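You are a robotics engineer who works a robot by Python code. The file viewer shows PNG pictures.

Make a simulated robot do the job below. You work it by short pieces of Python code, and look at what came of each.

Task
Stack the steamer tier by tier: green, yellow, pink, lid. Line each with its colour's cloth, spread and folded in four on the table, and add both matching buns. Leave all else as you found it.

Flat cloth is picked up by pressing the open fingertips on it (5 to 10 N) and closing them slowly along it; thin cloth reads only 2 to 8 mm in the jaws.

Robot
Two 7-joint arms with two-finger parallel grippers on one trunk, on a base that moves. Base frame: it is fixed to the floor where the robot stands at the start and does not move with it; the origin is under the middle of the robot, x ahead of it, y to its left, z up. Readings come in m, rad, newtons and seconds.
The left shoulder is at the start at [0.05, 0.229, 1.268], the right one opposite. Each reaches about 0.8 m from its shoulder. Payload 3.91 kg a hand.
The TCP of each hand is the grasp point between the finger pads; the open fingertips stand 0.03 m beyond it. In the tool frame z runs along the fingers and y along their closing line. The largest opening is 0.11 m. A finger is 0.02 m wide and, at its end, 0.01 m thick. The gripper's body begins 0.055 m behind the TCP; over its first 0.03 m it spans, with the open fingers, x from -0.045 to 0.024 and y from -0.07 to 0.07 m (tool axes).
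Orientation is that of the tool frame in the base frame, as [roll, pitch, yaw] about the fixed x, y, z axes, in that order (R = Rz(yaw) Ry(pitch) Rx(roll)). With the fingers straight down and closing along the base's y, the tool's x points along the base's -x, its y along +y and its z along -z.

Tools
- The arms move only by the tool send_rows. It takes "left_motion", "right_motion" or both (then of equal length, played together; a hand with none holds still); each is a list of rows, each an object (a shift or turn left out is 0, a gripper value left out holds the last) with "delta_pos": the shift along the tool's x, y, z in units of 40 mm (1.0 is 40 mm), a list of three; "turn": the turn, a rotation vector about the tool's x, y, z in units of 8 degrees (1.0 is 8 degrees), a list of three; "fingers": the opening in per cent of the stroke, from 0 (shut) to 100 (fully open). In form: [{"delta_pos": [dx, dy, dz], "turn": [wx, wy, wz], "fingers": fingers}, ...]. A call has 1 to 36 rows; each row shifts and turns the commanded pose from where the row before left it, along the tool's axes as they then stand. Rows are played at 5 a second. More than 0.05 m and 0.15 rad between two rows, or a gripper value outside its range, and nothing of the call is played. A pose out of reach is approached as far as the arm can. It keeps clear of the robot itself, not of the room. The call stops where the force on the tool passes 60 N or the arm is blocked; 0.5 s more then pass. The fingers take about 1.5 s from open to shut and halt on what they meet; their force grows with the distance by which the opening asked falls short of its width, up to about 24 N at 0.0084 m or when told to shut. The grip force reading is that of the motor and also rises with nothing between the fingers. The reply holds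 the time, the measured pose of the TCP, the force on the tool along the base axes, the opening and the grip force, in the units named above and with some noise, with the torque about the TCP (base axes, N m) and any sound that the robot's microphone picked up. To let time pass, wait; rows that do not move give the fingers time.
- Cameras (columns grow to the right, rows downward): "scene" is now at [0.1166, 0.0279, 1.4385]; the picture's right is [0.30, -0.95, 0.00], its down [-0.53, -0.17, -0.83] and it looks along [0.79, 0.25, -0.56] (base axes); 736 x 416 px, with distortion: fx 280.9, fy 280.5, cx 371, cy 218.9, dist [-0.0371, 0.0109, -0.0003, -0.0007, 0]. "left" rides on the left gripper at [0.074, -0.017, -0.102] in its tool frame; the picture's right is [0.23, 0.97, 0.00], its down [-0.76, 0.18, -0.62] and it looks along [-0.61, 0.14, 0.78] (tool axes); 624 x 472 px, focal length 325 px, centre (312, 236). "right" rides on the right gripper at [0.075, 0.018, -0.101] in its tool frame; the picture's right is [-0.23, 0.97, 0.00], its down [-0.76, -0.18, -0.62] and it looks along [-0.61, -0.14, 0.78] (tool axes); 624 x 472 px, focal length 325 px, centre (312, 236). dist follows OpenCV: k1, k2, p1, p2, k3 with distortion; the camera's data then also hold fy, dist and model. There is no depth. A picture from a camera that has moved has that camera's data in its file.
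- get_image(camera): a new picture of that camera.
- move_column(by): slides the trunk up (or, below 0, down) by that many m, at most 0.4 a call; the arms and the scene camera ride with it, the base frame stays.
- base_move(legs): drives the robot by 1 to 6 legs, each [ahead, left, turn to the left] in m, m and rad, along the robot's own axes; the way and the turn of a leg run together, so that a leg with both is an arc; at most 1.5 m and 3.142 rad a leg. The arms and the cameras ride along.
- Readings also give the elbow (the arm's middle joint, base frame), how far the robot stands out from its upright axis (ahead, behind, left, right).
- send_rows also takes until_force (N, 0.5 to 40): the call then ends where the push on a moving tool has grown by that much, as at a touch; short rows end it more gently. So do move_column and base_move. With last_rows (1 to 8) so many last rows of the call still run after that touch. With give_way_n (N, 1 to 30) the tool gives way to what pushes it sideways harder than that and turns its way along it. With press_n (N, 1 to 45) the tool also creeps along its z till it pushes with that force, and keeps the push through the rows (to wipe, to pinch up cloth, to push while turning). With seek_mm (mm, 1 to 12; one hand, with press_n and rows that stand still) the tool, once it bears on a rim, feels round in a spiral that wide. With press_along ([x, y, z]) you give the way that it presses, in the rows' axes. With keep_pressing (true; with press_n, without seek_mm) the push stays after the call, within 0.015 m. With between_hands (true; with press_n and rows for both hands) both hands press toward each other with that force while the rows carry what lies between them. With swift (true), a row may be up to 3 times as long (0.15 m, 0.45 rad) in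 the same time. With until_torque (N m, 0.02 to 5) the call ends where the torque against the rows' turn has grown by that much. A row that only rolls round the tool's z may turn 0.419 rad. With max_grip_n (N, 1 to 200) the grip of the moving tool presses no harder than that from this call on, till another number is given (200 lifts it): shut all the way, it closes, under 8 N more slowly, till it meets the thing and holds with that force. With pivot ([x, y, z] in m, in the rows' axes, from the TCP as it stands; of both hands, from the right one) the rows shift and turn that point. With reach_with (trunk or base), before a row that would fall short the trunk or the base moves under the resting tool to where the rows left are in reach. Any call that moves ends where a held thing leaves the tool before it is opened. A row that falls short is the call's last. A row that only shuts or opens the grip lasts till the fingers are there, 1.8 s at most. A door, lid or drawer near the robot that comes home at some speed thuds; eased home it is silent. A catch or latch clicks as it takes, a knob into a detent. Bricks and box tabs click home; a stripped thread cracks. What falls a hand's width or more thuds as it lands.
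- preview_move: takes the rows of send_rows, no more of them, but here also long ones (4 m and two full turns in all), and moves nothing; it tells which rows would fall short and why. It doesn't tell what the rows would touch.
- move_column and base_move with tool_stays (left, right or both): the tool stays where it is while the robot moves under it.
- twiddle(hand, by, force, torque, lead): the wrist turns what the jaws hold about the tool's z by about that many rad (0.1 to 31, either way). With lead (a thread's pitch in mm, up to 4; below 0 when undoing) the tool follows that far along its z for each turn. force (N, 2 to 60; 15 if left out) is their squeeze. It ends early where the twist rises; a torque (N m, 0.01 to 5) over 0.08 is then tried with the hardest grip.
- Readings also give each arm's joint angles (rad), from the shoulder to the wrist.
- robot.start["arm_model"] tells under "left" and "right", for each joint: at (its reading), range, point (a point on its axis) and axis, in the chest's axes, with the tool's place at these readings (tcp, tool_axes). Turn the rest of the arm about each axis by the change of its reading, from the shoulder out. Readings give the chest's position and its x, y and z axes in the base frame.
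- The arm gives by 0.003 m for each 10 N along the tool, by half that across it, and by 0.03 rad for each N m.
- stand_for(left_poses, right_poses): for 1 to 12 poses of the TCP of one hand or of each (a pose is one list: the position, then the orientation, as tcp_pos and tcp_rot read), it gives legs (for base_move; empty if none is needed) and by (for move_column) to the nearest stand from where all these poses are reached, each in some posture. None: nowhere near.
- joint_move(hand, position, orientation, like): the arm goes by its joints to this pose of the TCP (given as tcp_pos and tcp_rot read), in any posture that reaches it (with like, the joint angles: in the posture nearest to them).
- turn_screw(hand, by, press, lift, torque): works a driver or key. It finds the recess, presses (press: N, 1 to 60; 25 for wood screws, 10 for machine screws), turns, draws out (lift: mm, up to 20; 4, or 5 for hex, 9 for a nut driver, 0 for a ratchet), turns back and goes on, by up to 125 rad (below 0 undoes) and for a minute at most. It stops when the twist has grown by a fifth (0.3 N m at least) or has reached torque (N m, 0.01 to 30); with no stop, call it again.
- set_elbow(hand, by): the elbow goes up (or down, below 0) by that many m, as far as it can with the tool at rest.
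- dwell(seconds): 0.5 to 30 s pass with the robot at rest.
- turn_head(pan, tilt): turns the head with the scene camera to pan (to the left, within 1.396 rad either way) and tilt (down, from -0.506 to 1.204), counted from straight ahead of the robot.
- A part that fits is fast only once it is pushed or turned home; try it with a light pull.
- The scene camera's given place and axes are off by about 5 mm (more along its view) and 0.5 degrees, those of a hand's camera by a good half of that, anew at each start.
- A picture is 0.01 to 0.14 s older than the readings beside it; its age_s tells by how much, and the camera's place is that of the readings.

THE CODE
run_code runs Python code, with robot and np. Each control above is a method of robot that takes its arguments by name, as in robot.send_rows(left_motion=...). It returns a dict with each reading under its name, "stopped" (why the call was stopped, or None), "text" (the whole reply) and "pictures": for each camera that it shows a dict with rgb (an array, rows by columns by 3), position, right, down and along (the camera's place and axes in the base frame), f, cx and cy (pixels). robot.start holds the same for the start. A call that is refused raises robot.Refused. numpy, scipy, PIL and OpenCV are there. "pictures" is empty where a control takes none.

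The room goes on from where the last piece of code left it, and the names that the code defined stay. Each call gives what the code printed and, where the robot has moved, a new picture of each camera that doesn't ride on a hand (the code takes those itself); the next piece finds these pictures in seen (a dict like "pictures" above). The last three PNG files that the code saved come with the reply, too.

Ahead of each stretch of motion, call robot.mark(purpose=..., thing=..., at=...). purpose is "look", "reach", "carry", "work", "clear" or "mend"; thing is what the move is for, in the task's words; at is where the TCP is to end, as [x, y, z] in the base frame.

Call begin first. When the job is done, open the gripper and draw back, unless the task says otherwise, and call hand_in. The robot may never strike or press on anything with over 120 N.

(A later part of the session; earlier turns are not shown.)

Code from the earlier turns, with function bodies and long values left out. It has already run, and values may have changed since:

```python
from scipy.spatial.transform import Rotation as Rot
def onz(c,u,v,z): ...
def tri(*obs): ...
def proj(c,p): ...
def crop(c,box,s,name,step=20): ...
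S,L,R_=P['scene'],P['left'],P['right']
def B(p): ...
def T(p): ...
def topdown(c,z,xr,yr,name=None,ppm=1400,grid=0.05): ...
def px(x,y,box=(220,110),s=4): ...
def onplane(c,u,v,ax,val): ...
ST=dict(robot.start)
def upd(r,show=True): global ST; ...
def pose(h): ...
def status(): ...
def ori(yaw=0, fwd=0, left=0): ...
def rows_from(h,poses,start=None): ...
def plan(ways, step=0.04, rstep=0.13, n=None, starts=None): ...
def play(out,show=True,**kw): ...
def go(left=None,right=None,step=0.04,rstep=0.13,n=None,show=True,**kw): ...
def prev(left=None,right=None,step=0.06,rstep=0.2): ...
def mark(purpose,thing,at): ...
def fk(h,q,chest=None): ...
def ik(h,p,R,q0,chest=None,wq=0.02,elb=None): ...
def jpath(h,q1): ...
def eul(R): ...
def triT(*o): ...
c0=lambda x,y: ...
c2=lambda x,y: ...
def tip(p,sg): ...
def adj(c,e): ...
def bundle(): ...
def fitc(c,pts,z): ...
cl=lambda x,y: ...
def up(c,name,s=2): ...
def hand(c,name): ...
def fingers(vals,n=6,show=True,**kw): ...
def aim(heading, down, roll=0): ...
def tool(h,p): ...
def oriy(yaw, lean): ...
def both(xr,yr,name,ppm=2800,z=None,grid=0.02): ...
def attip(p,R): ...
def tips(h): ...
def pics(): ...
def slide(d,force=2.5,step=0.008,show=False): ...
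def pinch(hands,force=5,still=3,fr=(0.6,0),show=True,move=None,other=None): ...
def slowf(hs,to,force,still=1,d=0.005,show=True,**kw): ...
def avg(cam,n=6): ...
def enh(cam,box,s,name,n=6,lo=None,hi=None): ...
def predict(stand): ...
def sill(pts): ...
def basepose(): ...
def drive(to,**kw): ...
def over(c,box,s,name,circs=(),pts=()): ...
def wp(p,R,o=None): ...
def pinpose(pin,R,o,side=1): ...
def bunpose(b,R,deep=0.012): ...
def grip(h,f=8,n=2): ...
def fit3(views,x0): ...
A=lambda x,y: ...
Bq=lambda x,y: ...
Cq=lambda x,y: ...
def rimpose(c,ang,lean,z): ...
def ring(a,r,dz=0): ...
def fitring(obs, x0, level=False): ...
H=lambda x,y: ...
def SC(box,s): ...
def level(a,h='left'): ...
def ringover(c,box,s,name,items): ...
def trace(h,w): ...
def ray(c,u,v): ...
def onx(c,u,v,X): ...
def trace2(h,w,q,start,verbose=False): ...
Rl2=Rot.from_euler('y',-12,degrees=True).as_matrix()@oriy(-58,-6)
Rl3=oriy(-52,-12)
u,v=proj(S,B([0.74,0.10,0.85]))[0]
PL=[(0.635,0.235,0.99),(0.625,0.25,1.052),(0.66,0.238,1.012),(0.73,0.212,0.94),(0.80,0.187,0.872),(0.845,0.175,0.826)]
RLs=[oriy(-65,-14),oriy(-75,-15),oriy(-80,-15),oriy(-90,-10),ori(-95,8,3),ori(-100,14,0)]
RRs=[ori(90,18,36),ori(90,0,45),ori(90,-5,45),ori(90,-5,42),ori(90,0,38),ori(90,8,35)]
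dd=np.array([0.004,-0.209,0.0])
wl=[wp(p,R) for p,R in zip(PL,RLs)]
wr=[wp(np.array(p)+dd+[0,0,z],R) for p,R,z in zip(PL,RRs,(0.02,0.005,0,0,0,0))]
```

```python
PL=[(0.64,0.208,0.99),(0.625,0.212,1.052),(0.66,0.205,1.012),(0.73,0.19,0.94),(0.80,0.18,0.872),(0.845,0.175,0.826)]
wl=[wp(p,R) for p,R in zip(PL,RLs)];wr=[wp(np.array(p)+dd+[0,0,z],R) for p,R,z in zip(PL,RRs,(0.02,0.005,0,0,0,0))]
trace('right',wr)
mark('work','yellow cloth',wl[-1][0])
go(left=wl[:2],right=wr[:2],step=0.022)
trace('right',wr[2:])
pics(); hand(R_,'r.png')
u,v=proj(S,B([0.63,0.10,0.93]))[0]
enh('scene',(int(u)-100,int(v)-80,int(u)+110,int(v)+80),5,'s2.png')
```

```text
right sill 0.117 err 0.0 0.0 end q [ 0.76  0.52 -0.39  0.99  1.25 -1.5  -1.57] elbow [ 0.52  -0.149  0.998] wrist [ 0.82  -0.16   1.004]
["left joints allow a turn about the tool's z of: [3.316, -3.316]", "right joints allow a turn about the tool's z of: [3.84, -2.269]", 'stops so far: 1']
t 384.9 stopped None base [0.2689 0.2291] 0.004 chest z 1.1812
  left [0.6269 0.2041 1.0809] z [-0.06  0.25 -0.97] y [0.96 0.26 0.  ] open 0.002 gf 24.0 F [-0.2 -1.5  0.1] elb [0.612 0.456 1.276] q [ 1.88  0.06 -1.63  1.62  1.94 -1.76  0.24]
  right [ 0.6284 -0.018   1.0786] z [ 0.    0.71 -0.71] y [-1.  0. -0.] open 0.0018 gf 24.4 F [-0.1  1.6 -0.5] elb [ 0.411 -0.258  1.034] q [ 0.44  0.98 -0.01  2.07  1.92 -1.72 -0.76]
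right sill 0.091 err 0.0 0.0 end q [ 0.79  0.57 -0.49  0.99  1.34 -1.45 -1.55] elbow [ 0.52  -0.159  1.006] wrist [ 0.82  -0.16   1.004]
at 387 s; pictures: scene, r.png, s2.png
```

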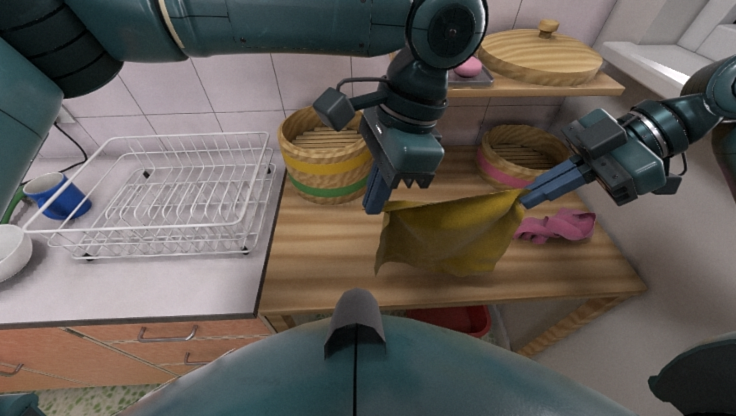

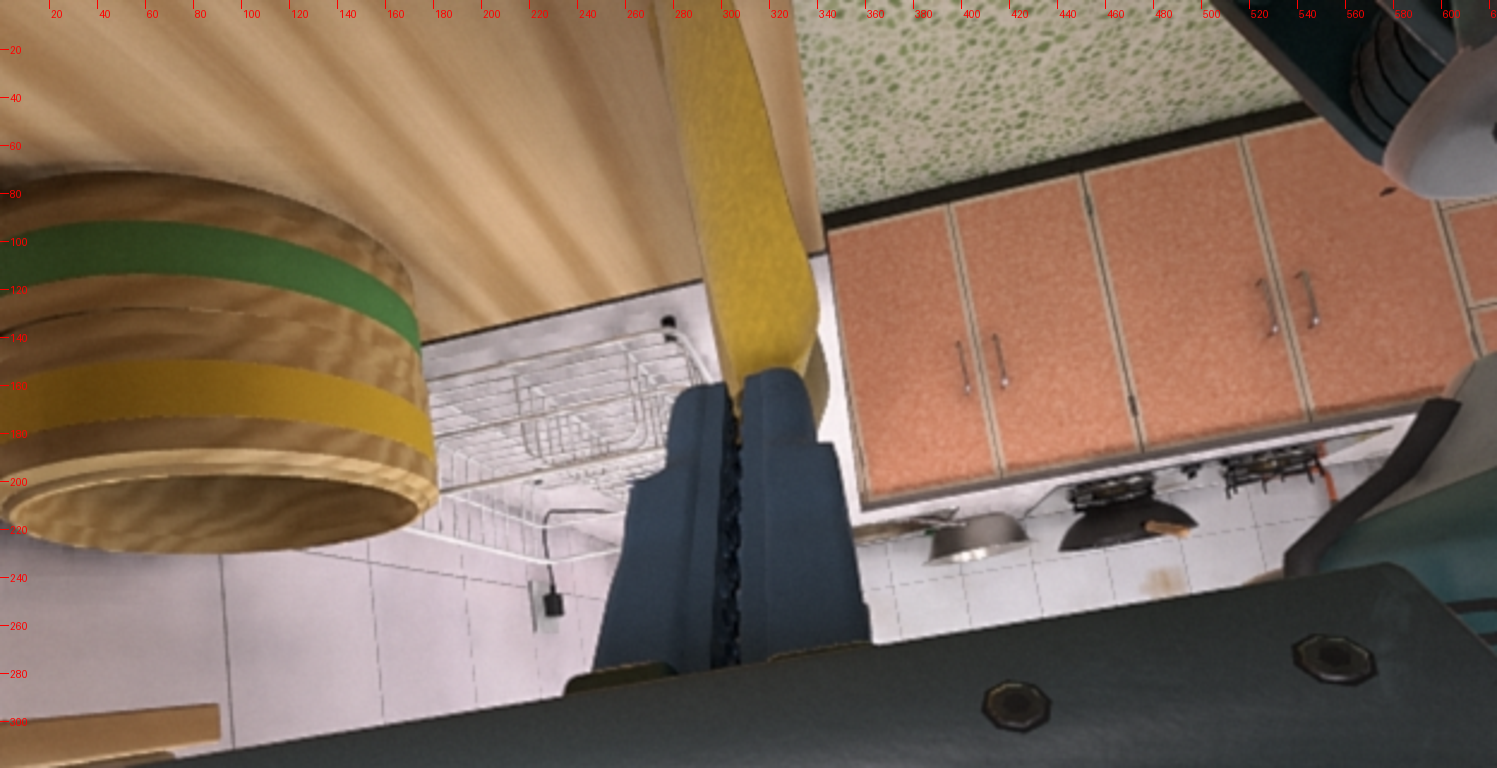

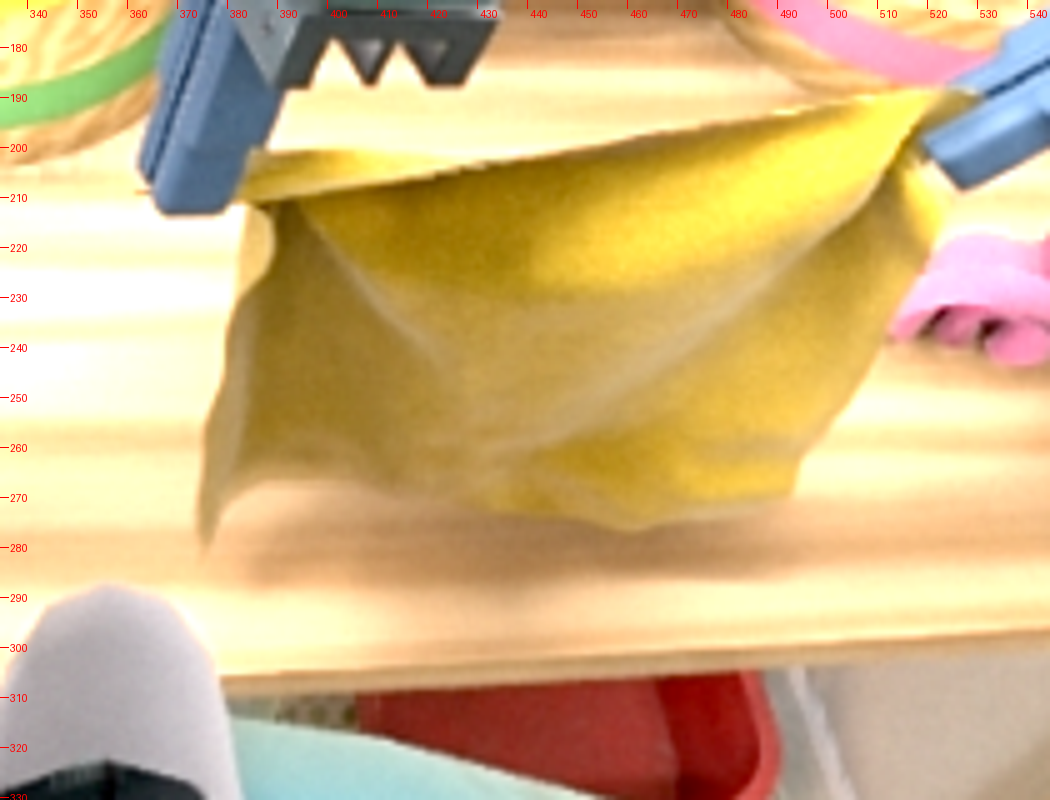

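```python
upd(robot.set_elbow(hand='right',by=-0.035),False)
trace('right',wr[2:])
go(left=wl[2:5],right=wr[2:5],step=0.016)
pics(); hand(R_,'r.png'); hand(L,'l.png')
u,v=proj(S,B([0.72,0.08,0.83]))[0]
enh('scene',(int(u)-100,int(v)-80,int(u)+110,int(v)+80),5,'s2.png')
```

```text
right sill 0.126 err 0.0 0.0 end q [ 0.76  0.52 -0.38  0.99  1.25 -1.5  -1.57] elbow [ 0.52  -0.148  0.997] wrist [ 0.82  -0.16   1.004]
["left joints allow a turn about the tool's z of: [2.443, -3.491]", "right joints allow a turn about the tool's z of: [4.363, -1.571]", 'stops so far: 1']
t 392.6 stopped None base [0.2689 0.2291] 0.004 chest z 1.1809
  left [0.7957 0.1795 0.9014] z [ 0.14  0.06 -0.99] y [ 0.99 -0.09  0.13] open 0.002 gf 24.3 F [-0.2  0.1 -0.1] elb [0.624 0.421 1.161] q [ 1.52 -0.06 -1.83  1.07  1.5  -1.32 -0.5 ]
  right [ 0.8034 -0.0471  0.8945] z [-0.    0.62 -0.79] y [-1. -0.  0.] open 0.0018 gf 24.2 F [ 0.  -0.3 -0.2] elb [ 0.505 -0.18   1.01 ] q [ 0.76  0.65 -0.47  1.17  1.45 -1.64 -1.39]
at 393 s; pictures: scene, r.png, l.png, s2.png
```

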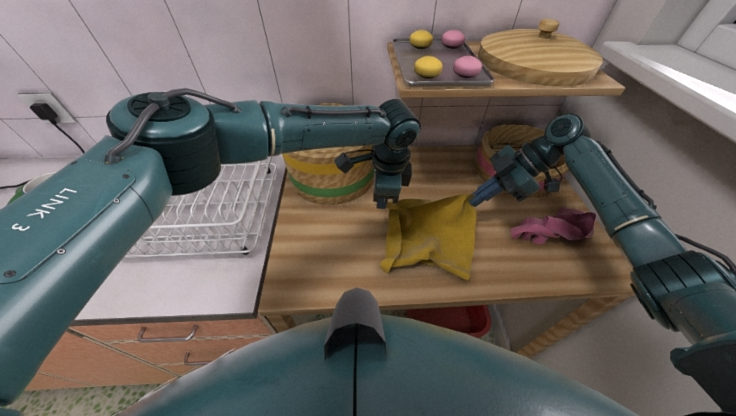

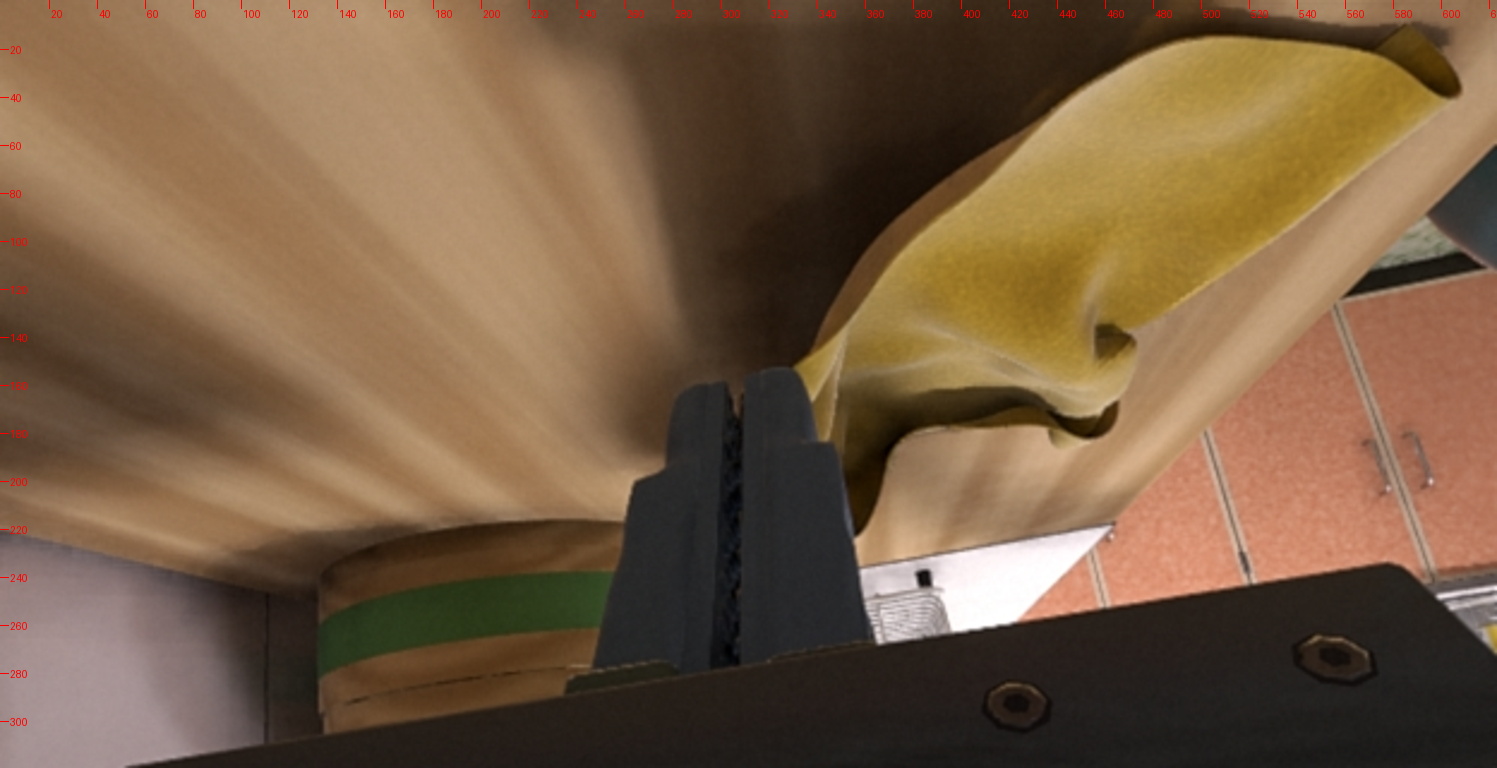

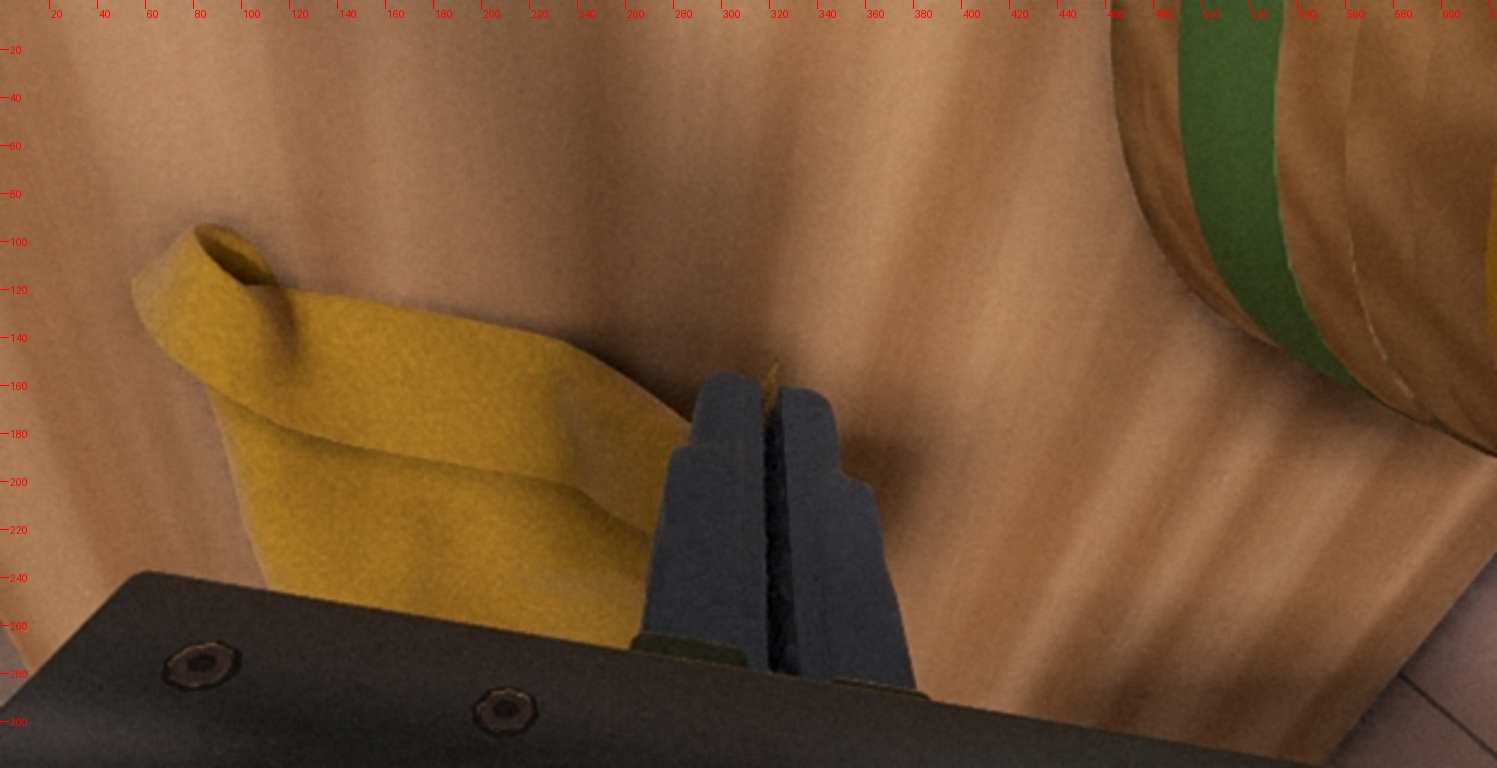

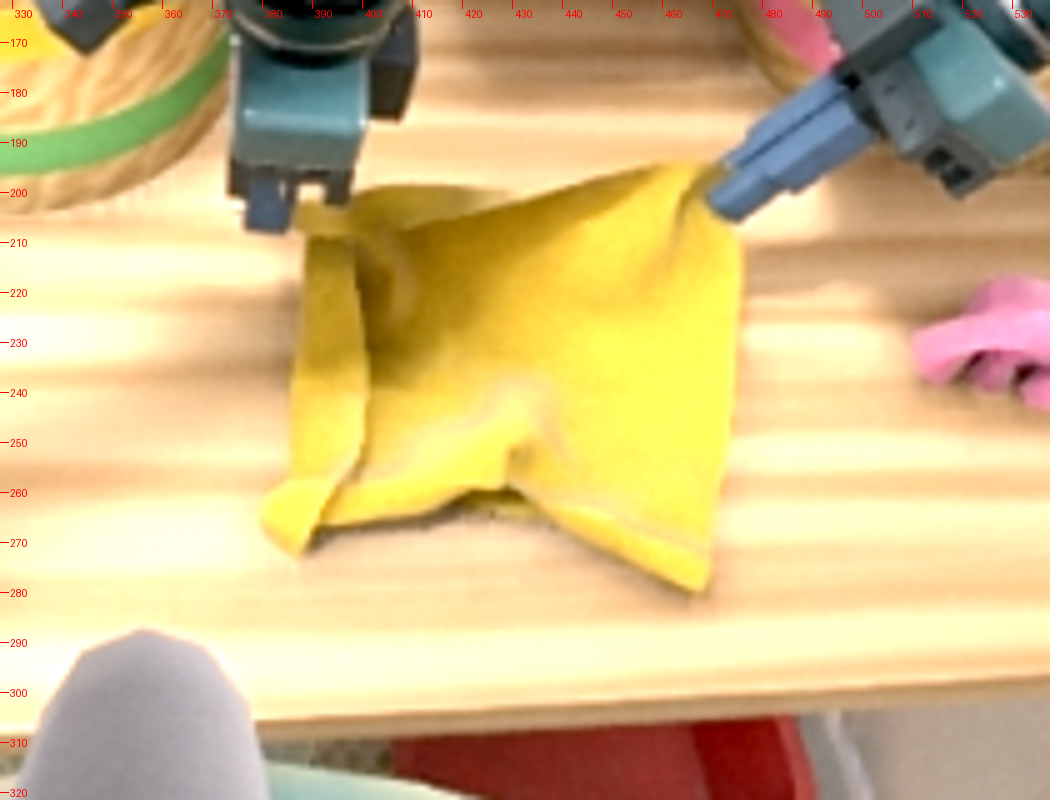

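```python
print([l for l in ST['text'].split('\n') if 'stand' in l or 'ahead' in l])
PL=[(0.70,0.195,0.965),(0.61,0.212,1.035),(0.566,0.215,1.03),(0.562,0.212,0.95)]
RLs=[oriy(-85,-12),oriy(-75,-15),oriy(-70,-15),oriy(-70,-15)]
RRs=[ori(90,0,42),ori(90,0,45),ori(90,-3,45),ori(90,-5,45)]
dd=np.array([0.006,-0.208,0.0])
wl=[wp(p,R) for p,R in zip(PL,RLs)];wr=[wp(np.array(p)+dd,R) for p,R in zip(PL,RRs)]
trace('left',wl);trace('right',wr[:3]);trace('right',wr);prev(left=wl,right=wr)
q2,e1,e2,pts=ik('right',*pose('right'),np.array(ST['right_joint angles']),elb=0.965);print(q2.round(2),pts[3].round(3),e1,e2)
trace2('right',wr,q2,pose('right'),True)
```

```text
['stands out: [0.59, 0.3, 0.3, 0.48]']
left sill 0.481 err 0.0 0.0 end q [ 1.74  0.03 -1.77  1.85  1.82 -1.56  0.54] elbow [0.623 0.449 1.23 ] wrist [0.581 0.158 1.162]
right sill 0.08 err 0.0 0.0 end q [ 0.12  1.01  0.2   2.24  1.97 -1.68 -0.76] elbow [ 0.358 -0.266  1.024] wrist [ 0.582 -0.148  1.185]
right sill 0.08 err 0.0 0.0 end q [-0.08  0.92  0.18  2.19  1.79 -1.65 -0.96] elbow [ 0.324 -0.25   0.994] wrist [ 0.585 -0.151  1.105]
every row is in reach
[ 0.69  0.35  0.05  1.17  0.95 -1.93 -1.51] [ 0.519 -0.107  0.969] 0.0001 0.001
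[ 0.789 -0.045  0.909] [ 0.65  0.35  0.08  1.27  0.98 -1.99 -1.45] [ 0.511 -0.107  0.962]
[ 0.763 -0.042  0.935] [ 0.59  0.44  0.02  1.44  1.16 -1.99 -1.31] [ 0.491 -0.133  0.959]
[ 0.737 -0.038  0.96 ] [ 0.54  0.51  0.01  1.59  1.3  -1.99 -1.18] [ 0.474 -0.152  0.959]
[ 0.709 -0.034  0.985] [ 0.49  0.57  0.03  1.73  1.42 -1.99 -1.06] [ 0.459 -0.168  0.96 ]
[ 0.682 -0.029  1.012] [ 0.46  0.62  0.06  1.86  1.54 -1.99 -0.94] [ 0.447 -0.182  0.964]
[ 0.653 -0.023  1.04 ] [ 0.44  0.66  0.11  1.98  1.65 -1.99 -0.82] [ 0.439 -0.193  0.969]
[ 0.623 -0.018  1.056] [ 0.39  0.68  0.17  2.09  1.74 -1.99 -0.73] [ 0.427 -0.199  0.968]
[ 0.582 -0.015  1.054] [ 0.27  0.7   0.27  2.22  1.83 -1.99 -0.66] [ 0.399 -0.206  0.961]
[ 0.572 -0.014  1.04 ] [ 0.2   0.7   0.28  2.24  1.83 -1.99 -0.68] [ 0.384 -0.205  0.956]
[ 0.571 -0.015  1.001] [ 0.09  0.66  0.28  2.22  1.73 -1.97 -0.81] [ 0.358 -0.195  0.941]
[ 0.57  -0.017  0.971] [ 0.01  0.63  0.27  2.19  1.66 -1.95 -0.91] [ 0.341 -0.189  0.934]
right sill 0.148 err 0.0 0.0 end q [ 0.01  0.63  0.27  2.19  1.66 -1.95 -0.91] elbow [ 0.341 -0.189  0.934] wrist [ 0.585 -0.151  1.105]
at 393 s; pictures: scene
```

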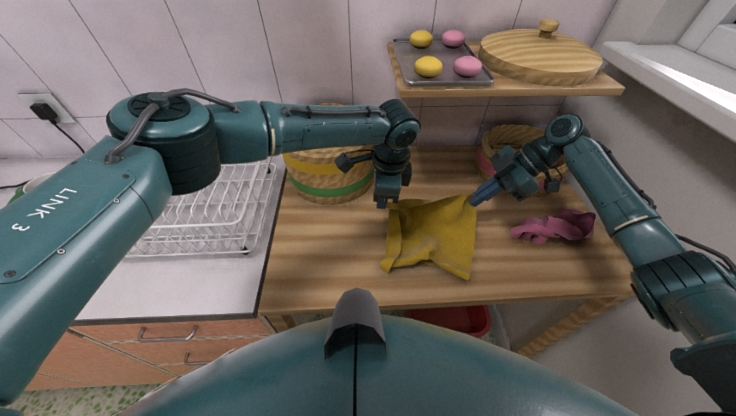

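```python
PL=[(0.70,0.215,0.962),(0.61,0.245,1.025),(0.566,0.25,1.02),(0.562,0.245,0.945)]
RRs=[ori(90,3,48),ori(90,3,54),ori(90,2,55),ori(90,0,52)]
wl=[wp(p,R) for p,R in zip(PL,RLs)];wr=[wp(np.array(p)+dd,R) for p,R in zip(PL,RRs)]
upd(robot.set_elbow(hand='right',by=-0.025),False)
trace('right',wr)
go(left=wl[:2],right=wr[:2],step=0.024)
trace('right',wr[2:])
pics()
u,v=proj(S,B([0.63,0.14,0.9]))[0]
enh('scene',(int(u)-100,int(v)-80,int(u)+110,int(v)+80),5,'s2.png')
```

```text
right sill 0.166 err 0.0 0.0 end q [-0.07  0.52  0.29  2.24  1.61 -1.85 -0.97] elbow [ 0.319 -0.16   0.914] wrist [ 0.568 -0.136  1.08 ]
["left joints allow a turn about the tool's z of: [3.316, -3.316]", "right joints allow a turn about the tool's z of: [4.014, -2.094]", 'stops so far: 1']
t 396.4 stopped None base [0.2689 0.2291] 0.004 chest z 1.1804
  left [0.6127 0.2373 1.0543] z [-0.06  0.24 -0.97] y [0.97 0.26 0.  ] open 0.0019 gf 23.6 F [ 0.2 -2.1  0.6] elb [0.614 0.49  1.262] q [ 1.84  0.17 -1.66  1.79  1.9  -1.72  0.29]
  right [0.6145 0.0134 1.0435] z [ 0.05  0.81 -0.59] y [-1.    0.02 -0.05] open 0.0018 gf 23.7 F [ 0.   1.9 -0.4] elb [ 0.384 -0.219  0.969] q [ 0.21  0.77  0.15  2.17  1.81 -1.68 -0.81]
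right sill 0.147 err 0.0 0.0 end q [-0.13  0.69  0.23  2.24  1.69 -1.67 -0.98] elbow [ 0.308 -0.203  0.944] wrist [ 0.568 -0.136  1.08 ]
at 398 s; pictures: scene, s2.png
```

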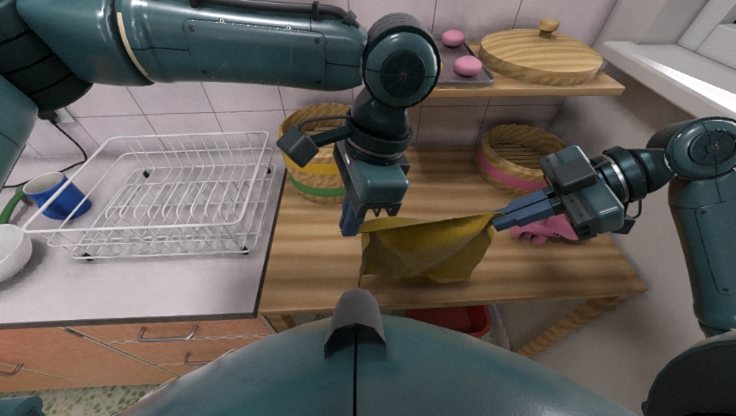

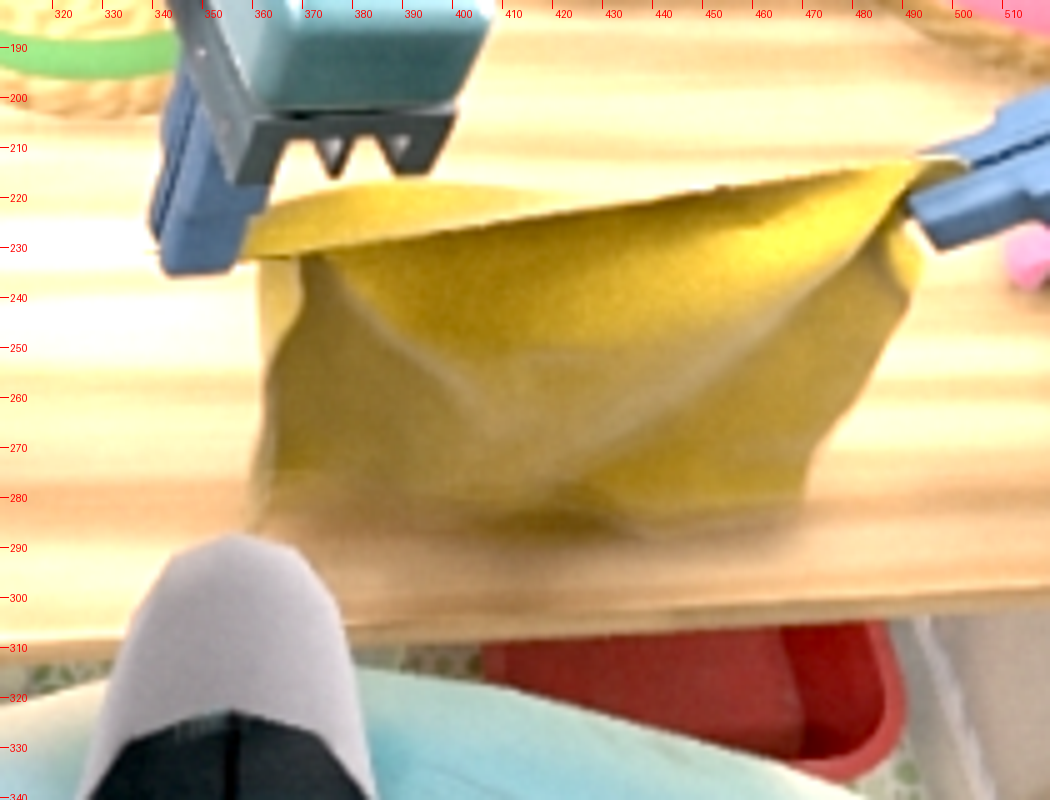

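```python
dd=np.array([0.006,-0.205,0.0])
PL=[(0.56,0.245,1.022),(0.548,0.243,1.0),(0.55,0.24,0.95)]
RRs=[ori(90,2,55),ori(90,0,54),ori(90,0,52)]
wl=[wp(p,oriy(-70,-15)) for p in PL];wr=[wp(np.array(p)+dd,R) for p,R in zip(PL,RRs)]
trace('right',wr);prev(left=wl,right=wr)
go(left=wl,right=wr,step=0.016)
pics(); hand(R_,'r.png')
u,v=proj(S,B([0.57,0.14,0.88]))[0]
enh('scene',(int(u)-100,int(v)-80,int(u)+110,int(v)+60),5,'s2.png')
```

```text
right sill 0.145 err 0.0 0.0 end q [-0.16  0.68  0.28  2.28  1.71 -1.69 -0.97] elbow [ 0.299 -0.201  0.943] wrist [ 0.556 -0.138  1.085]
every row is in reach
["left joints allow a turn about the tool's z of: [3.491, -2.967]", "right joints allow a turn about the tool's z of: [4.189, -1.92]", 'stops so far: 1']
t 401.9 stopped None base [0.2689 0.2291] 0.004 chest z 1.1813
  left [0.5522 0.2327 0.979 ] z [-0.1   0.25 -0.96] y [ 0.94  0.35 -0.  ] open 0.0019 gf 23.9 F [-0.3 -1.3  0.2] elb [0.622 0.474 1.229] q [ 1.74  0.12 -1.77  1.96  1.81 -1.56  0.58]
  right [0.556  0.0109 0.9682] z [-0.    0.79 -0.61] y [-1.   -0.    0.01] open 0.0018 gf 24.1 F [-0.1  1.3 -0.2] elb [ 0.298 -0.2    0.944] q [-0.17  0.68  0.28  2.27  1.71 -1.69 -0.98]
at 403 s; pictures: scene, r.png, s2.png
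```

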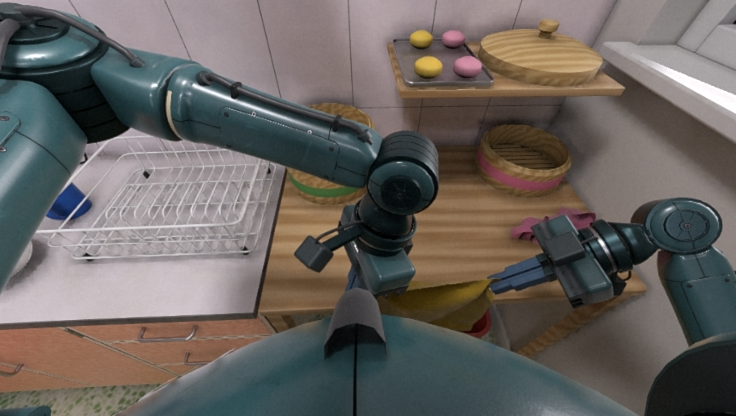

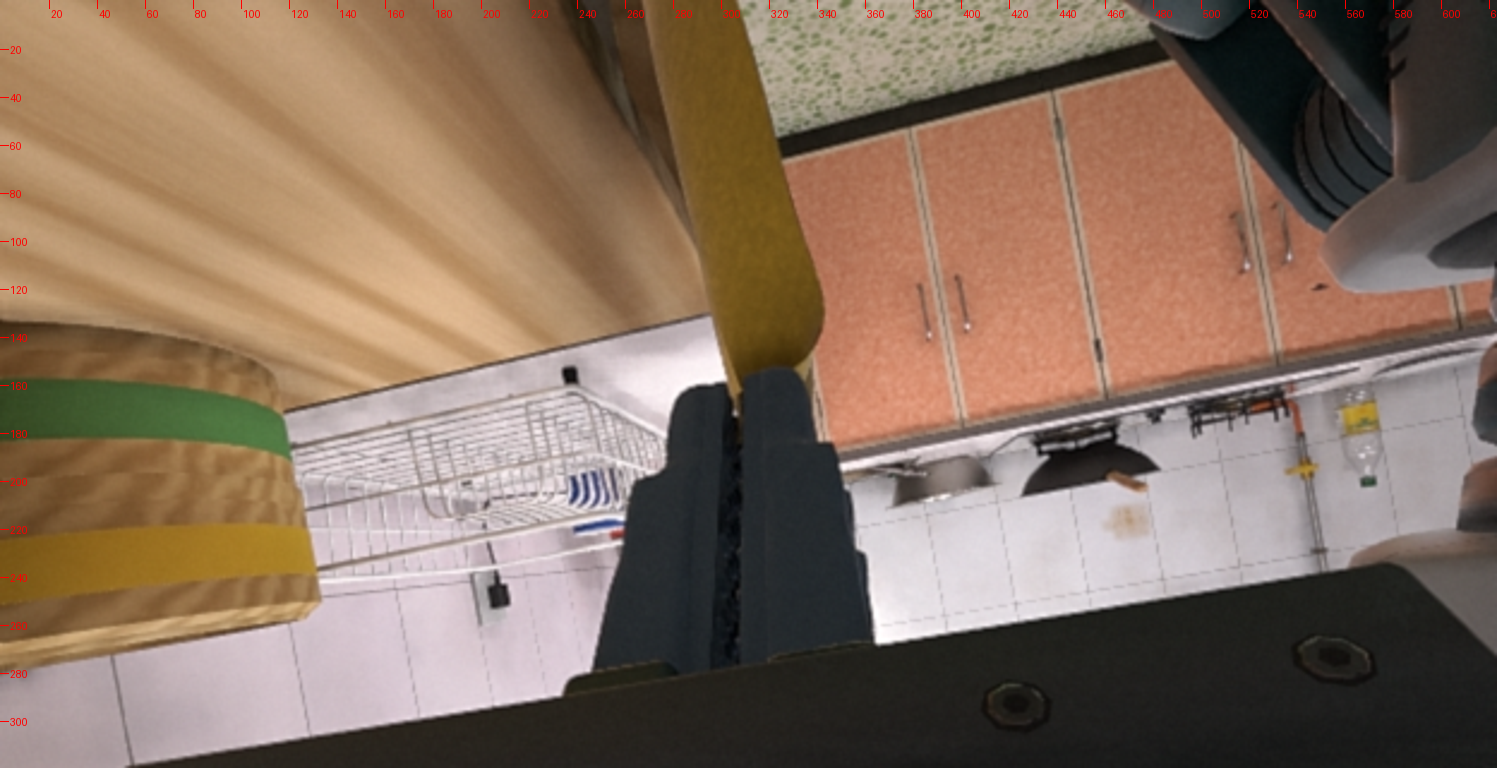

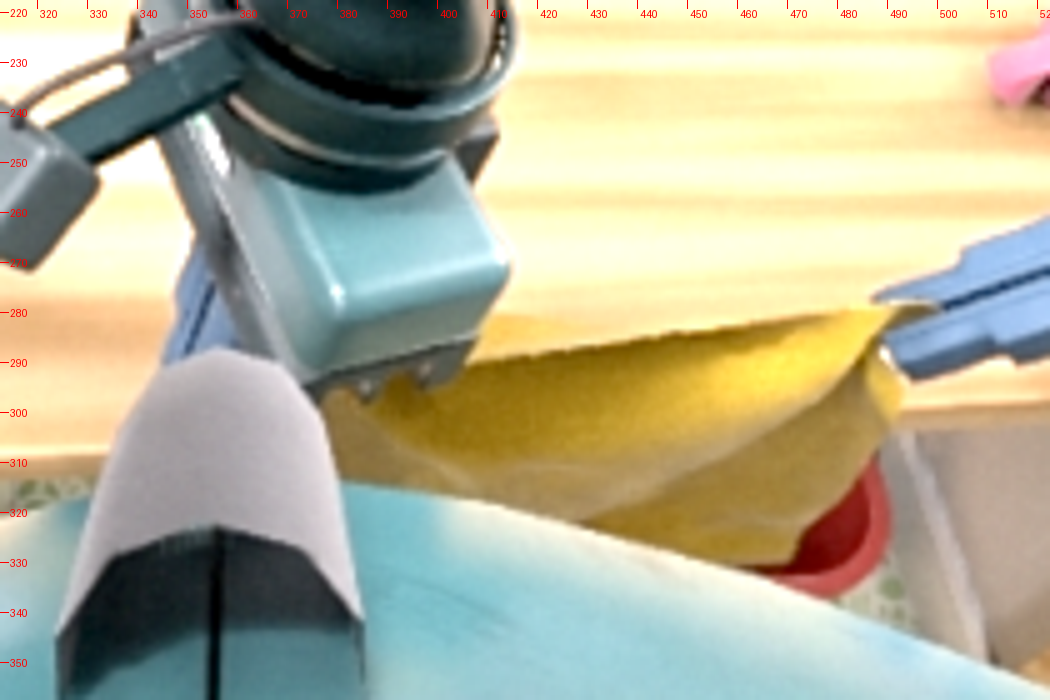

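```python
PL=[(0.615,0.205,0.928),(0.70,0.184,0.888),(0.78,0.178,0.856),(0.848,0.176,0.83)]
RLs=[oriy(-70,-15),oriy(-75,-15),ori(-85,4,8),ori(-95,14,2)]
RRs=[ori(90,-3,48),ori(90,-3,42),ori(90,2,38),ori(90,8,35)]
wl=[wp(p,R) for p,R in zip(PL,RLs)];wr=[wp(np.array(p)+dd,R) for p,R in zip(PL,RRs)]
trace('right',wr);prev(left=wl,right=wr)
go(left=wl,right=wr,step=0.018)
pics(); hand(R_,'r.png'); hand(L,'l.png')
u,v=proj(S,B([0.72,0.08,0.83]))[0]
enh('scene',(int(u)-100,int(v)-80,int(u)+110,int(v)+80),5,'s2.png')
```

```text
right sill 0.155 err 0.0 0.0 end q [ 0.77  0.48 -0.34  0.97  1.19 -1.53 -1.57] elbow [ 0.525 -0.139  0.996] wrist [ 0.825 -0.155  1.008]
every row is in reach
["left joints allow a turn about the tool's z of: [2.269, -3.665]", "right joints allow a turn about the tool's z of: [4.712, -1.396]", 'stops so far: 1']
t 407.2 stopped None base [0.2689 0.2291] 0.004 chest z 1.1803
  left [0.8399 0.1747 0.8594] z [ 0.24  0.03 -0.97] y [ 0.97 -0.09  0.24] open 0.0019 gf 23.9 F [-0.3 -0.   0.3] elb [0.617 0.392 1.137] q [ 1.45 -0.15 -1.92  0.83  1.47 -1.14 -0.6 ]
  right [ 0.8505 -0.0473  0.8544] z [ 0.14  0.57 -0.81] y [-0.99  0.05 -0.13] open 0.0018 gf 23.6 F [ 0.1 -0.1 -0.2] elb [ 0.525 -0.146  0.999] q [ 0.78  0.51 -0.39  0.98  1.24 -1.5  -1.56]
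at 407 s; pictures: scene, r.png, l.png, s2.png
```

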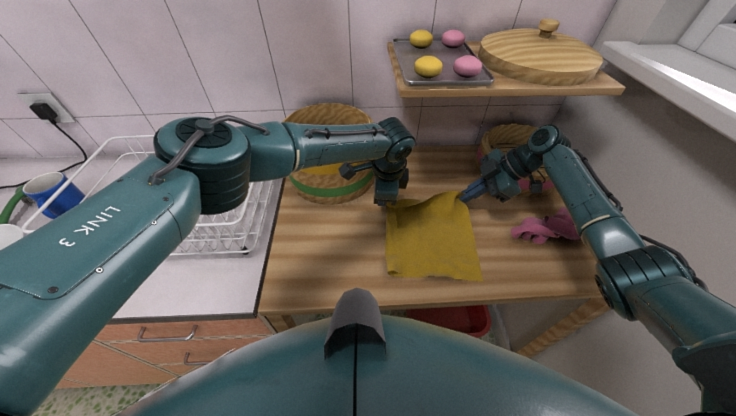

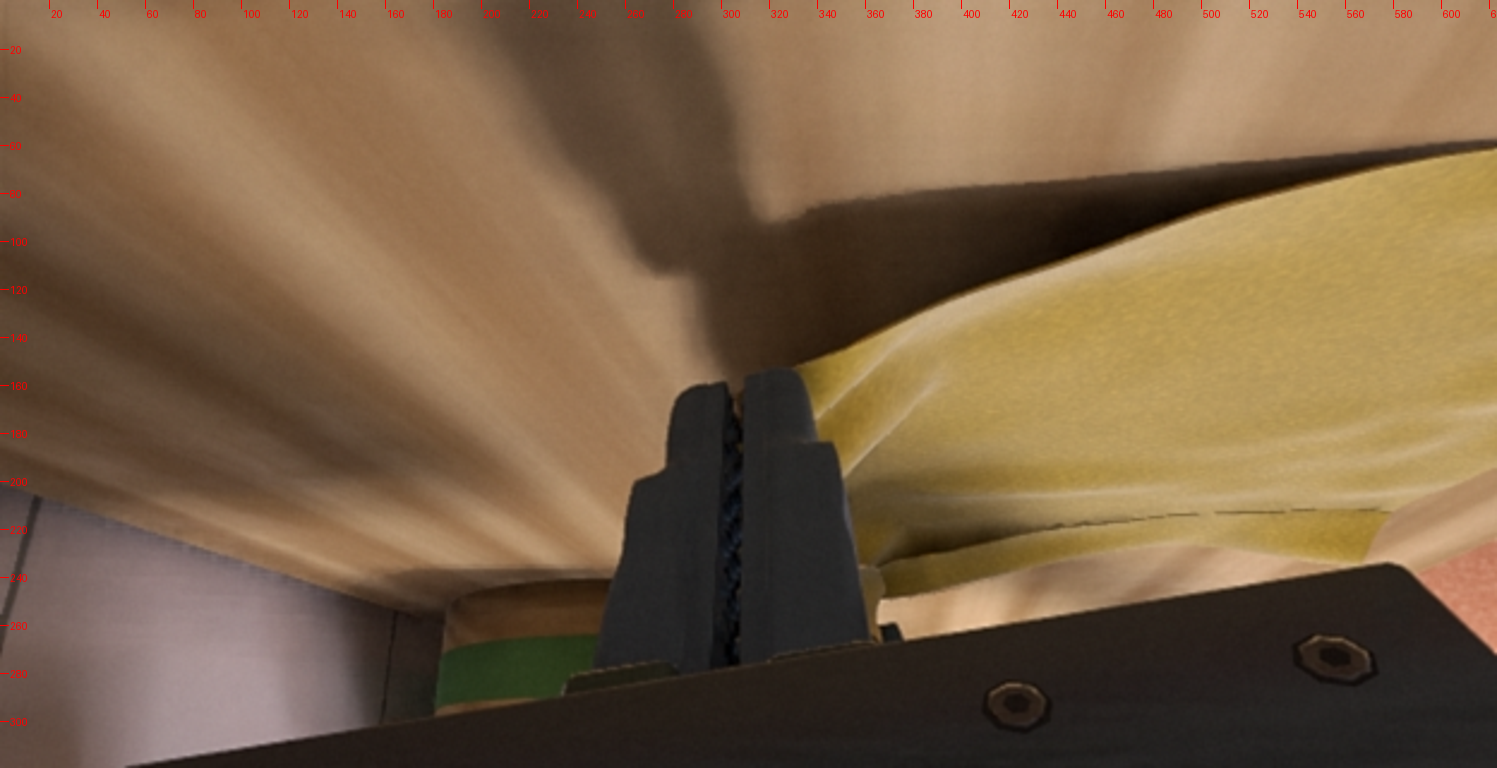

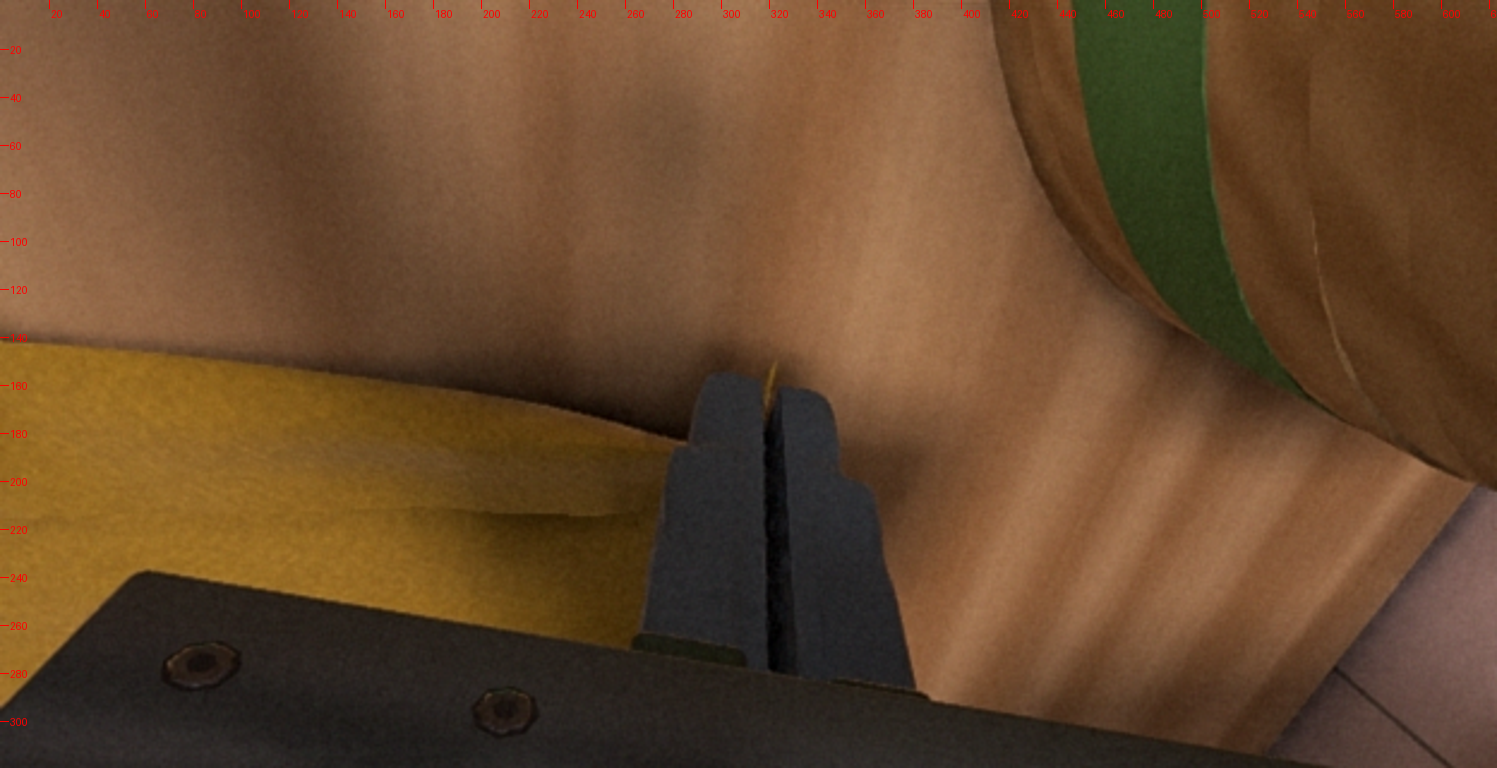

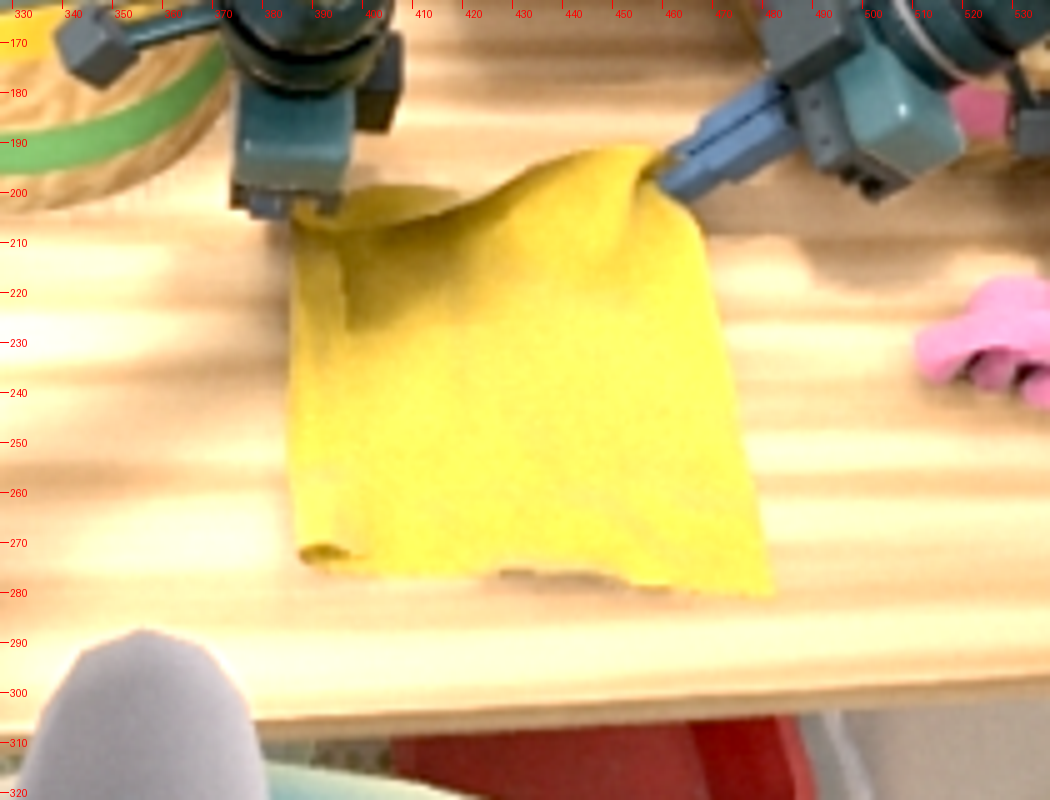

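```python
mark('clear','yellow cloth',[0.77,0.2,0.92])
upd(robot.send_rows(left_motion=[{'fingers':27}]),False)
go(left=[wp([0.835,0.195,0.875],ori(-95,14,0),0.03),wp([0.77,0.215,0.885],oriy(-90,10),0.03)],step=0.025)
pics(); hand(R_,'r.png'); hand(L,'l.png')
topdown(S,0.80,(0.58,0.94),(-0.14,0.30),'td.png',2400,0.02)
```

```text
["left joints allow a turn about the tool's z of: [2.443, -3.491]", 'stops so far: 1']
t 409.8 stopped None base [0.2689 0.2291] 0.004 chest z 1.1833
  left [0.7697 0.2197 0.9144] z [ 0.01 -0.17 -0.99] y [1.   0.   0.01] open 0.0299 gf 0.0 F [-0.2  0.  -0.4] elb [0.621 0.506 1.166] q [ 1.53  0.22 -1.78  1.34  1.66 -1.2  -0.48]
  right [ 0.8502 -0.0472  0.8543] z [ 0.13  0.57 -0.81] y [-0.99  0.05 -0.13] open 0.0018 gf 24.0 F [-0.1  0.1 -0.1] elb [ 0.524 -0.145  1.001] q [ 0.78  0.51 -0.39  0.97  1.24 -1.5  -1.56]
at 410 s; pictures: scene, r.png, l.png, td.png
```

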